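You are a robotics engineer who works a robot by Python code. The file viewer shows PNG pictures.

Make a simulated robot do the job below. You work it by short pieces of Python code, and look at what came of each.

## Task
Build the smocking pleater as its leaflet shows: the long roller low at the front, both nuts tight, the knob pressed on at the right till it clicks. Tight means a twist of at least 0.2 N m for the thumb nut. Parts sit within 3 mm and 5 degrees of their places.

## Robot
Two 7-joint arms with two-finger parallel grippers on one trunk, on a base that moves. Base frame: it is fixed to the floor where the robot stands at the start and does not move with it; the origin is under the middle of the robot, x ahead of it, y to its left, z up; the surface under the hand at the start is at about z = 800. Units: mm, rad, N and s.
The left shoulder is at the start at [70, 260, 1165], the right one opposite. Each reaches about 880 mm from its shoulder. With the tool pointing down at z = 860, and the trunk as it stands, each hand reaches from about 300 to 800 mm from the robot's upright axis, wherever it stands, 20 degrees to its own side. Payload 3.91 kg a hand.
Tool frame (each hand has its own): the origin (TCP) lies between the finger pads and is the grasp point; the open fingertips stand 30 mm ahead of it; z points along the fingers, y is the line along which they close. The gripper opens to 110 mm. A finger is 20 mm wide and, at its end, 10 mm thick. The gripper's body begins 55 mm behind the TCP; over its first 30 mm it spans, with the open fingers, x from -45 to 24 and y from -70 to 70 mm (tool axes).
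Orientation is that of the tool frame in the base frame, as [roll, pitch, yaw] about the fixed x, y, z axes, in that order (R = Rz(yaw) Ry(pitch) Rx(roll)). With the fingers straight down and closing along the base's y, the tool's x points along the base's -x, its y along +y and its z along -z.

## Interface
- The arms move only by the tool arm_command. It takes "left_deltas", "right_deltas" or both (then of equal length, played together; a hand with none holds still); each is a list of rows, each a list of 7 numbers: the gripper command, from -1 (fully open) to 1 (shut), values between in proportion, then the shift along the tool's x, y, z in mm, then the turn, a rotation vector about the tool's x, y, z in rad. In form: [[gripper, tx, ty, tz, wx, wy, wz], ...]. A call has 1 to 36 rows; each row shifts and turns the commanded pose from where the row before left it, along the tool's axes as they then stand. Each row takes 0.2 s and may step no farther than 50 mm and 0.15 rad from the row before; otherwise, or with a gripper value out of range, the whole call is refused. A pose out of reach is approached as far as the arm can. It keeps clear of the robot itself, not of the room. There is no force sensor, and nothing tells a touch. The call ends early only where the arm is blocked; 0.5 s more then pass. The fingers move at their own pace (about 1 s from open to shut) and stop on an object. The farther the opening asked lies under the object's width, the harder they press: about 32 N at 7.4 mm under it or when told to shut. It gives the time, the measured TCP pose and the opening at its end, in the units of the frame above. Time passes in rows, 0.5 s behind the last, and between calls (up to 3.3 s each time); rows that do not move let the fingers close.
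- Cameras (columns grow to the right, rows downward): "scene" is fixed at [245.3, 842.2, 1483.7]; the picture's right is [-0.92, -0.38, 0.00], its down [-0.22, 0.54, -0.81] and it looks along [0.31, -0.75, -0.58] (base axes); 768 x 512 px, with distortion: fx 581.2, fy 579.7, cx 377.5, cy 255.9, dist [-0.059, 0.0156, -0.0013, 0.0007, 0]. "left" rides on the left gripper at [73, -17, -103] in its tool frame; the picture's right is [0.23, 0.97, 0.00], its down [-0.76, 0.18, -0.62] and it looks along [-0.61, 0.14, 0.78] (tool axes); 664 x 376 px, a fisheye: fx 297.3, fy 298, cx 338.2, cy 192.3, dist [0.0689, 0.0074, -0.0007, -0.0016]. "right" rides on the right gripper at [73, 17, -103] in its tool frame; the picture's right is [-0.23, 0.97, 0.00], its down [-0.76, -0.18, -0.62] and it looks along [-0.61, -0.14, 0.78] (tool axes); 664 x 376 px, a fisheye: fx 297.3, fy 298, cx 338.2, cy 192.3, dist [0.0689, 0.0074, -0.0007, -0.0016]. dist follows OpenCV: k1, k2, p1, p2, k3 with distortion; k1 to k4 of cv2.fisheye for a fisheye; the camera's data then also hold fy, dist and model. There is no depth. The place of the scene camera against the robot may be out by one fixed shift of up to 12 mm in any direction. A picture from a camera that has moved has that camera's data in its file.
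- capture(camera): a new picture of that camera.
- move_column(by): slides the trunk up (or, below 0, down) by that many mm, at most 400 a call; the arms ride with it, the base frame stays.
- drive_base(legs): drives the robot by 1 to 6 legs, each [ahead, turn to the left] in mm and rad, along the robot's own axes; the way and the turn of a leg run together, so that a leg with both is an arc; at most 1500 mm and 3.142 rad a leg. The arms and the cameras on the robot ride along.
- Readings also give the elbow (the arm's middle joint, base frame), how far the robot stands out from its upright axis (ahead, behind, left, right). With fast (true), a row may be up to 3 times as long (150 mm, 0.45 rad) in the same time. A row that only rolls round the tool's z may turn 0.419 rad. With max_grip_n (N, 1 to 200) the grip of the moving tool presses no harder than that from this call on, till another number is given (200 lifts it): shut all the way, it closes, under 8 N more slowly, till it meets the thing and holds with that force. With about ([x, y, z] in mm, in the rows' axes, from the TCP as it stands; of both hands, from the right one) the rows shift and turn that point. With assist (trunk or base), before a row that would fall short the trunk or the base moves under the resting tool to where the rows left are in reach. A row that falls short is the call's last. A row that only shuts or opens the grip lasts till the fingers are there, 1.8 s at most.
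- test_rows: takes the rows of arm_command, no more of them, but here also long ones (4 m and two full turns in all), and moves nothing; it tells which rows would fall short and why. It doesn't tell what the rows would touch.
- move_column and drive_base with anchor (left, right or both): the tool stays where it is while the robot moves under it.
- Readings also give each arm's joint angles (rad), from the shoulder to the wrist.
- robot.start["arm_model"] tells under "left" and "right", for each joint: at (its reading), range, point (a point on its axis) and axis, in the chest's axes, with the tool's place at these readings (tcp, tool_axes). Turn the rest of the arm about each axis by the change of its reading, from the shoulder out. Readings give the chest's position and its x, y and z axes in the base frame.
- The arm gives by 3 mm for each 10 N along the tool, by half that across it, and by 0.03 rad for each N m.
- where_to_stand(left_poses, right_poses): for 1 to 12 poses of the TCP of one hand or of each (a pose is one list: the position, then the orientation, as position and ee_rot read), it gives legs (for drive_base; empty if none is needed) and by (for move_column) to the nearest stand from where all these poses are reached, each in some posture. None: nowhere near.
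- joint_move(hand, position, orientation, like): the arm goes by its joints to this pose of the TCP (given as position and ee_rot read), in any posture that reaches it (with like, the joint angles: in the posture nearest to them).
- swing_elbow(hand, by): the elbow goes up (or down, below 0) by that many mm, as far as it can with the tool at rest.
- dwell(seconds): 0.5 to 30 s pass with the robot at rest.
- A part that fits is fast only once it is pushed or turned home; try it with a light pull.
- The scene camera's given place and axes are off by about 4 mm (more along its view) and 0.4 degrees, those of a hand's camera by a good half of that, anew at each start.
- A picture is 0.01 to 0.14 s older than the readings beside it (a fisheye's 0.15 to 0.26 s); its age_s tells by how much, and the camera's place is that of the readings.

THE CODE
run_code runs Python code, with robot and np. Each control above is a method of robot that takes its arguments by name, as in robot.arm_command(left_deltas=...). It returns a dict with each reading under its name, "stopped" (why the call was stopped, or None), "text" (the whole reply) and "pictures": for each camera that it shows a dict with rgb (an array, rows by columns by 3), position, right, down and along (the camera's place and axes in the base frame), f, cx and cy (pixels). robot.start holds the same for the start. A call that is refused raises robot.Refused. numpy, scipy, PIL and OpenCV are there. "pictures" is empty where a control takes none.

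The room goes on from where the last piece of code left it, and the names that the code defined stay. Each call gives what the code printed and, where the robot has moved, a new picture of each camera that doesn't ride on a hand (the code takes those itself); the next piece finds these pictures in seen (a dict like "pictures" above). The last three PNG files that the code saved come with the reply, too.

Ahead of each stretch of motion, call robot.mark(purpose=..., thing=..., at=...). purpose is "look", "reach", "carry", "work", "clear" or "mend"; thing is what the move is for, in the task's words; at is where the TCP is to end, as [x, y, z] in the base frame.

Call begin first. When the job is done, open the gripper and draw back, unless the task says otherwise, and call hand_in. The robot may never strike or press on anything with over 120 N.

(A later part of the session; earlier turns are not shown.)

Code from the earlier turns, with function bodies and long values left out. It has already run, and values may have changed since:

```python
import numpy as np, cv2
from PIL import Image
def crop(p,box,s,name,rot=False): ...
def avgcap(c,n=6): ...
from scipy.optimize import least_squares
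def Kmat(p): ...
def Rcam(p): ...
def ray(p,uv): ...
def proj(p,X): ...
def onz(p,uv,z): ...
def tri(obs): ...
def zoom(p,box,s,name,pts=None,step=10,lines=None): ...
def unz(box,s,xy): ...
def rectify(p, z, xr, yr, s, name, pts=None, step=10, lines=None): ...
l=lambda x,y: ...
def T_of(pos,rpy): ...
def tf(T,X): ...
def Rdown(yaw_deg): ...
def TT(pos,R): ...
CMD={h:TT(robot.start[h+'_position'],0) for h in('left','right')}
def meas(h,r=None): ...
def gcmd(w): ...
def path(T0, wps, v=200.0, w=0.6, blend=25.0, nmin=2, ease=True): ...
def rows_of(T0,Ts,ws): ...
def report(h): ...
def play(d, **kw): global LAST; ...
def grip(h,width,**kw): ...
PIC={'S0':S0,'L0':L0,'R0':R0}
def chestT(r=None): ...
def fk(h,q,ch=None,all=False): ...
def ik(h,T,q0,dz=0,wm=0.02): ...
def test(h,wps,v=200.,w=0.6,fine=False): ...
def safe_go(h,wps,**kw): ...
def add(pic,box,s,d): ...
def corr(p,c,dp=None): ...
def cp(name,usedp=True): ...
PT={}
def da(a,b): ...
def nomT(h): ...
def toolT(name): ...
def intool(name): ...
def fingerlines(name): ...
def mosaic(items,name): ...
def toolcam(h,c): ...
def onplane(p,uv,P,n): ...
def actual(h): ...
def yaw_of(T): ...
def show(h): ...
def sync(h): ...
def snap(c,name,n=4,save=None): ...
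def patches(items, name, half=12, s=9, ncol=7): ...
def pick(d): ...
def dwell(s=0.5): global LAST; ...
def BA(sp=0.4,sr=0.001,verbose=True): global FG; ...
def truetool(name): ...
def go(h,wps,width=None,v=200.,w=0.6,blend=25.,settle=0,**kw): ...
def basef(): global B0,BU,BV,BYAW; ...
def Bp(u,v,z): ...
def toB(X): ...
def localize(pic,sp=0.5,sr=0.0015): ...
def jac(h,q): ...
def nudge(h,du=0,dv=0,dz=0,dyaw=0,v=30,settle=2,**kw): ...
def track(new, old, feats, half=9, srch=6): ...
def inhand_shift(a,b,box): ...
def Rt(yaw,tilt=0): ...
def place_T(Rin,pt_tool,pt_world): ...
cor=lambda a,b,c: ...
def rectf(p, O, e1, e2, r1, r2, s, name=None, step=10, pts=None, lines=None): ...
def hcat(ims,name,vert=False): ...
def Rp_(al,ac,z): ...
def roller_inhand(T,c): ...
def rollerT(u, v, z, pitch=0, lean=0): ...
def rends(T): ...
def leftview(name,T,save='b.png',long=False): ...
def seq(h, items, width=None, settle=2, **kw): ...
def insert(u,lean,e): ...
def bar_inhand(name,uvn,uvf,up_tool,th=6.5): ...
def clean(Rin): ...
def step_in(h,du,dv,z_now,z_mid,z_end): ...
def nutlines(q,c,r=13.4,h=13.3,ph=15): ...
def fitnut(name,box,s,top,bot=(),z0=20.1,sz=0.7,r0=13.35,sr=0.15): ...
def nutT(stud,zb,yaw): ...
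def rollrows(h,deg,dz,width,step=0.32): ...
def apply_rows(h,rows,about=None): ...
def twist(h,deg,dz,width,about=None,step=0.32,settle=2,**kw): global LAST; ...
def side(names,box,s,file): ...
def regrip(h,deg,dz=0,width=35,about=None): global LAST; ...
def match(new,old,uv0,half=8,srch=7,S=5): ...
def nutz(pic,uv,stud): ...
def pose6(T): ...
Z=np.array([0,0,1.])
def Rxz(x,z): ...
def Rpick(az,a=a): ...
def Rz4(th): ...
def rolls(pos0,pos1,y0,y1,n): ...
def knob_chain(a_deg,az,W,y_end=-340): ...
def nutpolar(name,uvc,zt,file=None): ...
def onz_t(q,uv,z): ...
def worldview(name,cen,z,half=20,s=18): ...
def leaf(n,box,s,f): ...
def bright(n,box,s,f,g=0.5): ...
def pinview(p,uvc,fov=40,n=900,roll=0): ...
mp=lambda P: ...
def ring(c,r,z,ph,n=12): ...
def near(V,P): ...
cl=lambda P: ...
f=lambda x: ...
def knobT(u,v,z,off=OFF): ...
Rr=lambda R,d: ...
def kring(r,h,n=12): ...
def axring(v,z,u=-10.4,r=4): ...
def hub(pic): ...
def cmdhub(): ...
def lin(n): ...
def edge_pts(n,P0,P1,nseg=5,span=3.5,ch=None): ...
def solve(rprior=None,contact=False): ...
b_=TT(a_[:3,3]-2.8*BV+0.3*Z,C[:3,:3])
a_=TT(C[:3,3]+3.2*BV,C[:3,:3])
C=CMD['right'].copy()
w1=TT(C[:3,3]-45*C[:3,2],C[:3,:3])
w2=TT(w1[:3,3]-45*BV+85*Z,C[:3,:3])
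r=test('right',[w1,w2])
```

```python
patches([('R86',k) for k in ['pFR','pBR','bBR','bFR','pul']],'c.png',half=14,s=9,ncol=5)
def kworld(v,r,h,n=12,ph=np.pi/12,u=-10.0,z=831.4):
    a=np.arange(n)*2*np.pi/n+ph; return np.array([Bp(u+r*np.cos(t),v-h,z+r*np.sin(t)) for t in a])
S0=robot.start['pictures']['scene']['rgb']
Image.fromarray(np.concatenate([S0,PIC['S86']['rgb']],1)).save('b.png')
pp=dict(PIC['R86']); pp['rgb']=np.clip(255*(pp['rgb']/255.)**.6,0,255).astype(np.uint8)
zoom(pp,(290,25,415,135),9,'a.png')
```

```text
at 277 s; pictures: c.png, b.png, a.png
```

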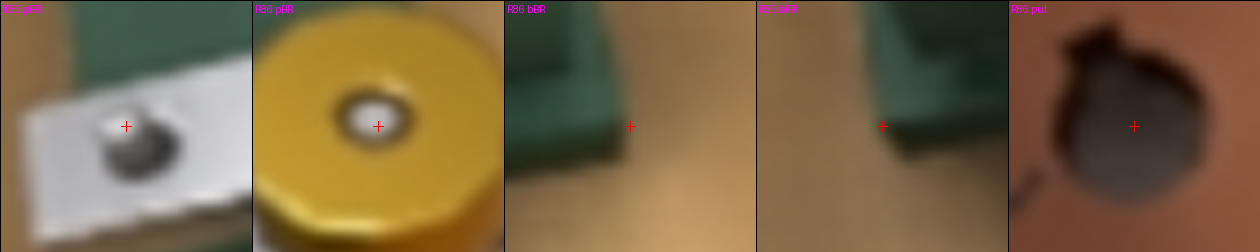

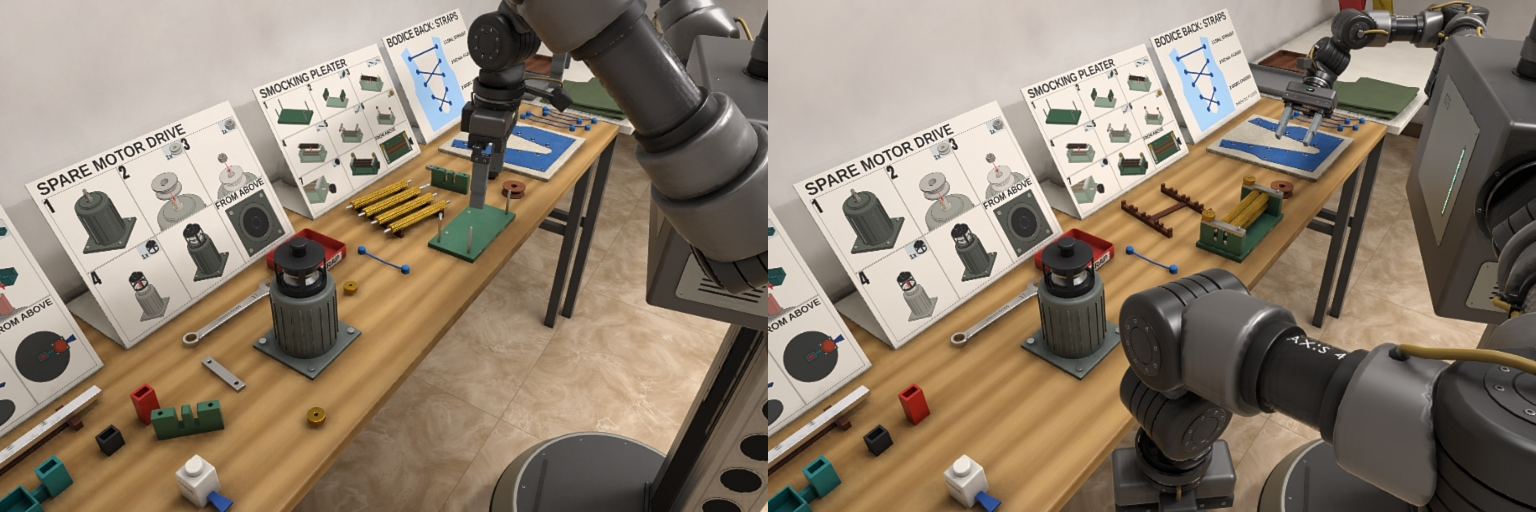

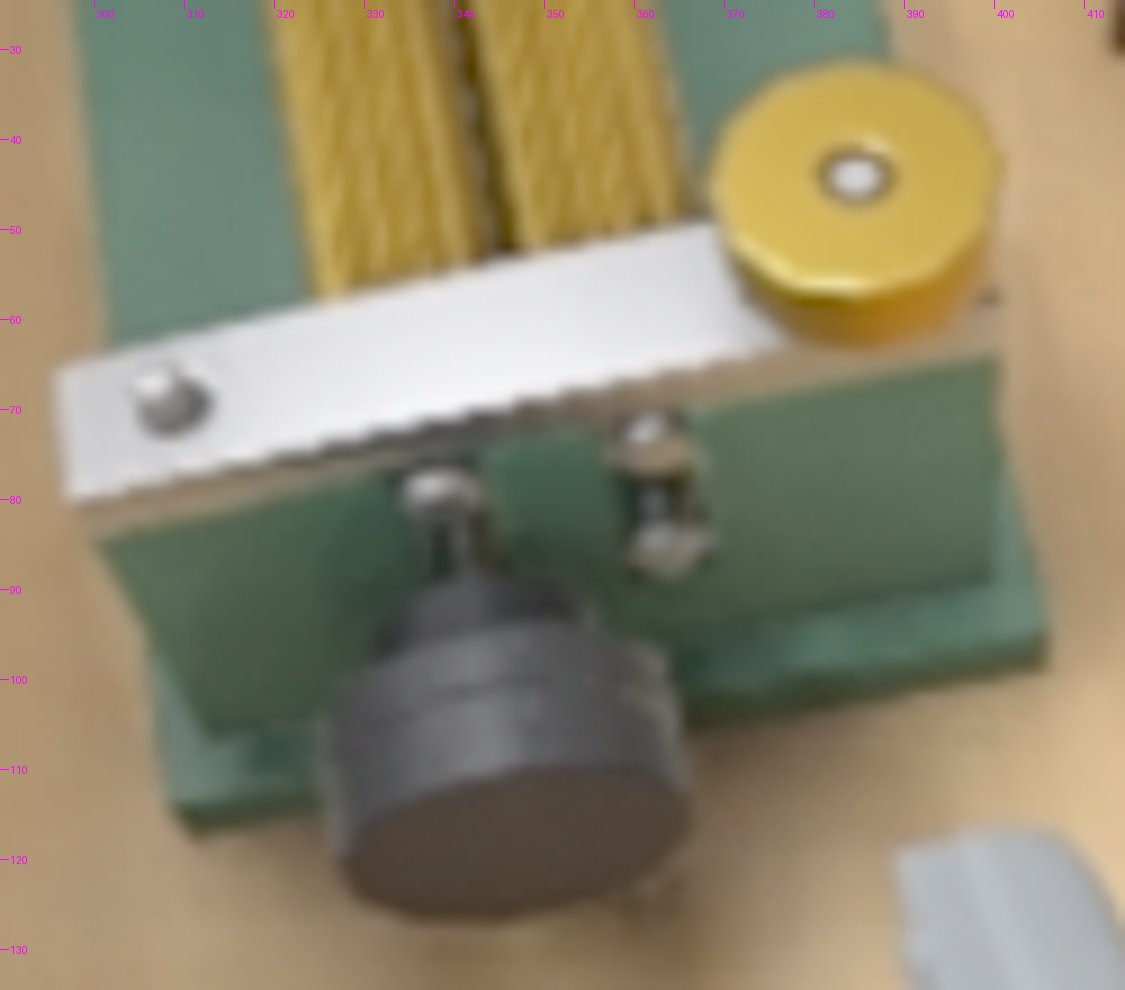

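```python
pick({('R86','pFR'):(121,122),('R86','pBR'):(374,118),('R86','bBR'):(626,120),('R86','bFR'):(880,122),('R86','pul'):(1130,128)})
localize('R86',sp=1.5,sr=0.003); p=cp('R86'); bb=(290,25,415,135)
face=unz(bb,9,[(338,850),(365,900),(430,920),(510,917),(600,890),(670,850),(695,805),(660,772),(575,765),(480,778),(390,810)])
f=lambda x:near(proj(p,kworld(x[0],18.5,25.5,n=720,u=x[1])),face)
s=least_squares(f,[-102,-10]); print('hub v,u',s.x,'rms px',np.sqrt((s.fun**2).mean()))
zoom(pp,bb,9,'a.png',lines=[cl(proj(p,kworld(s.x[0],18.7,25.5,u=s.x[1]))),cl(proj(p,kworld(s.x[0],11.2,0,n=48,u=s.x[1])))])
print('nut top',nutz('R86',unz(bb,9,(855,175)),PT['pBR']))
```

```text
R86 dp [ 0.37  0.03 -0.91] [-0.5  0.5 -0.2] rms 0.19
hub v,u [-101.379  -10.29 ] rms px 0.4242257005112866
nut top (np.float64(879.43), array([ 0.11, -0.01]))
at 277 s; pictures: a.png
```

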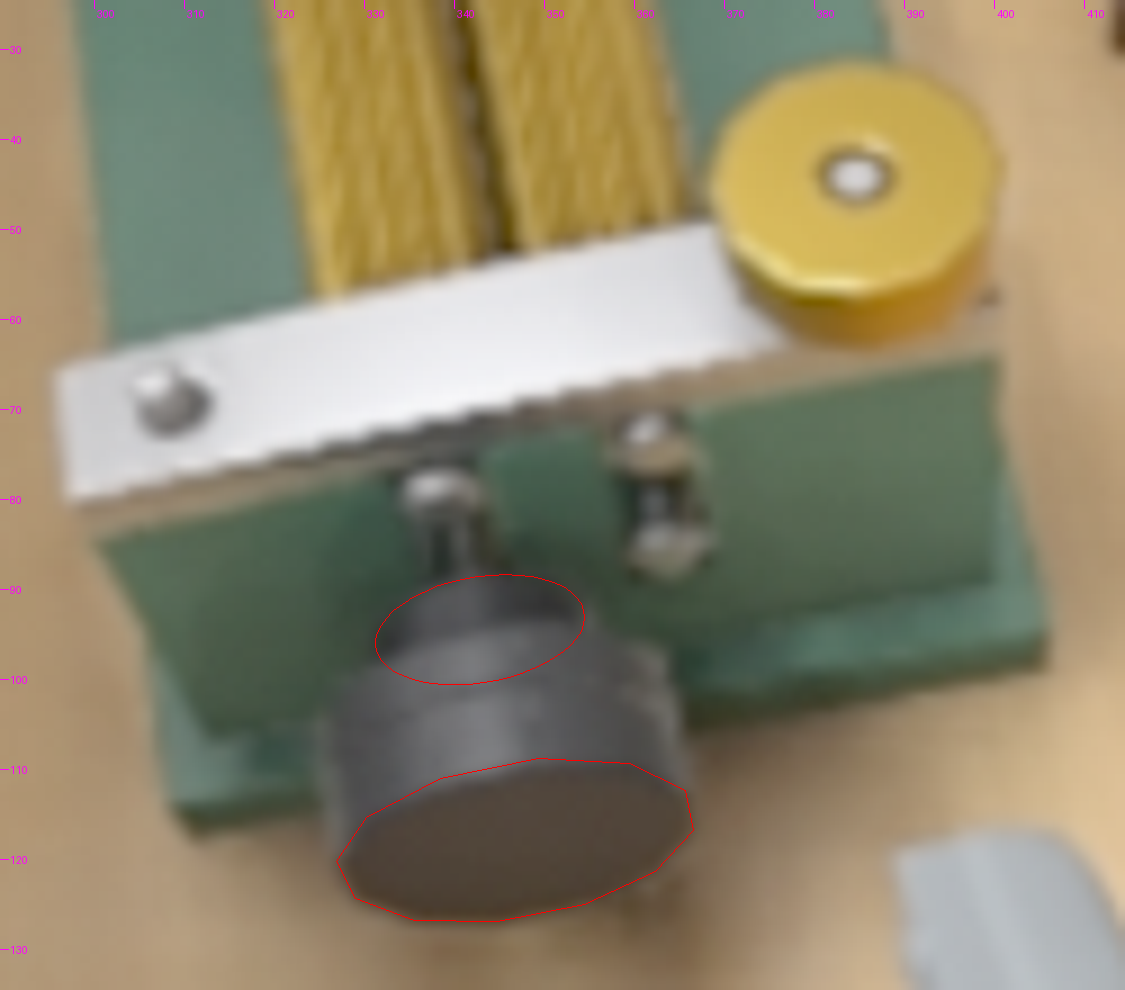

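Request:
hand_in()

```text
Handed in.
```

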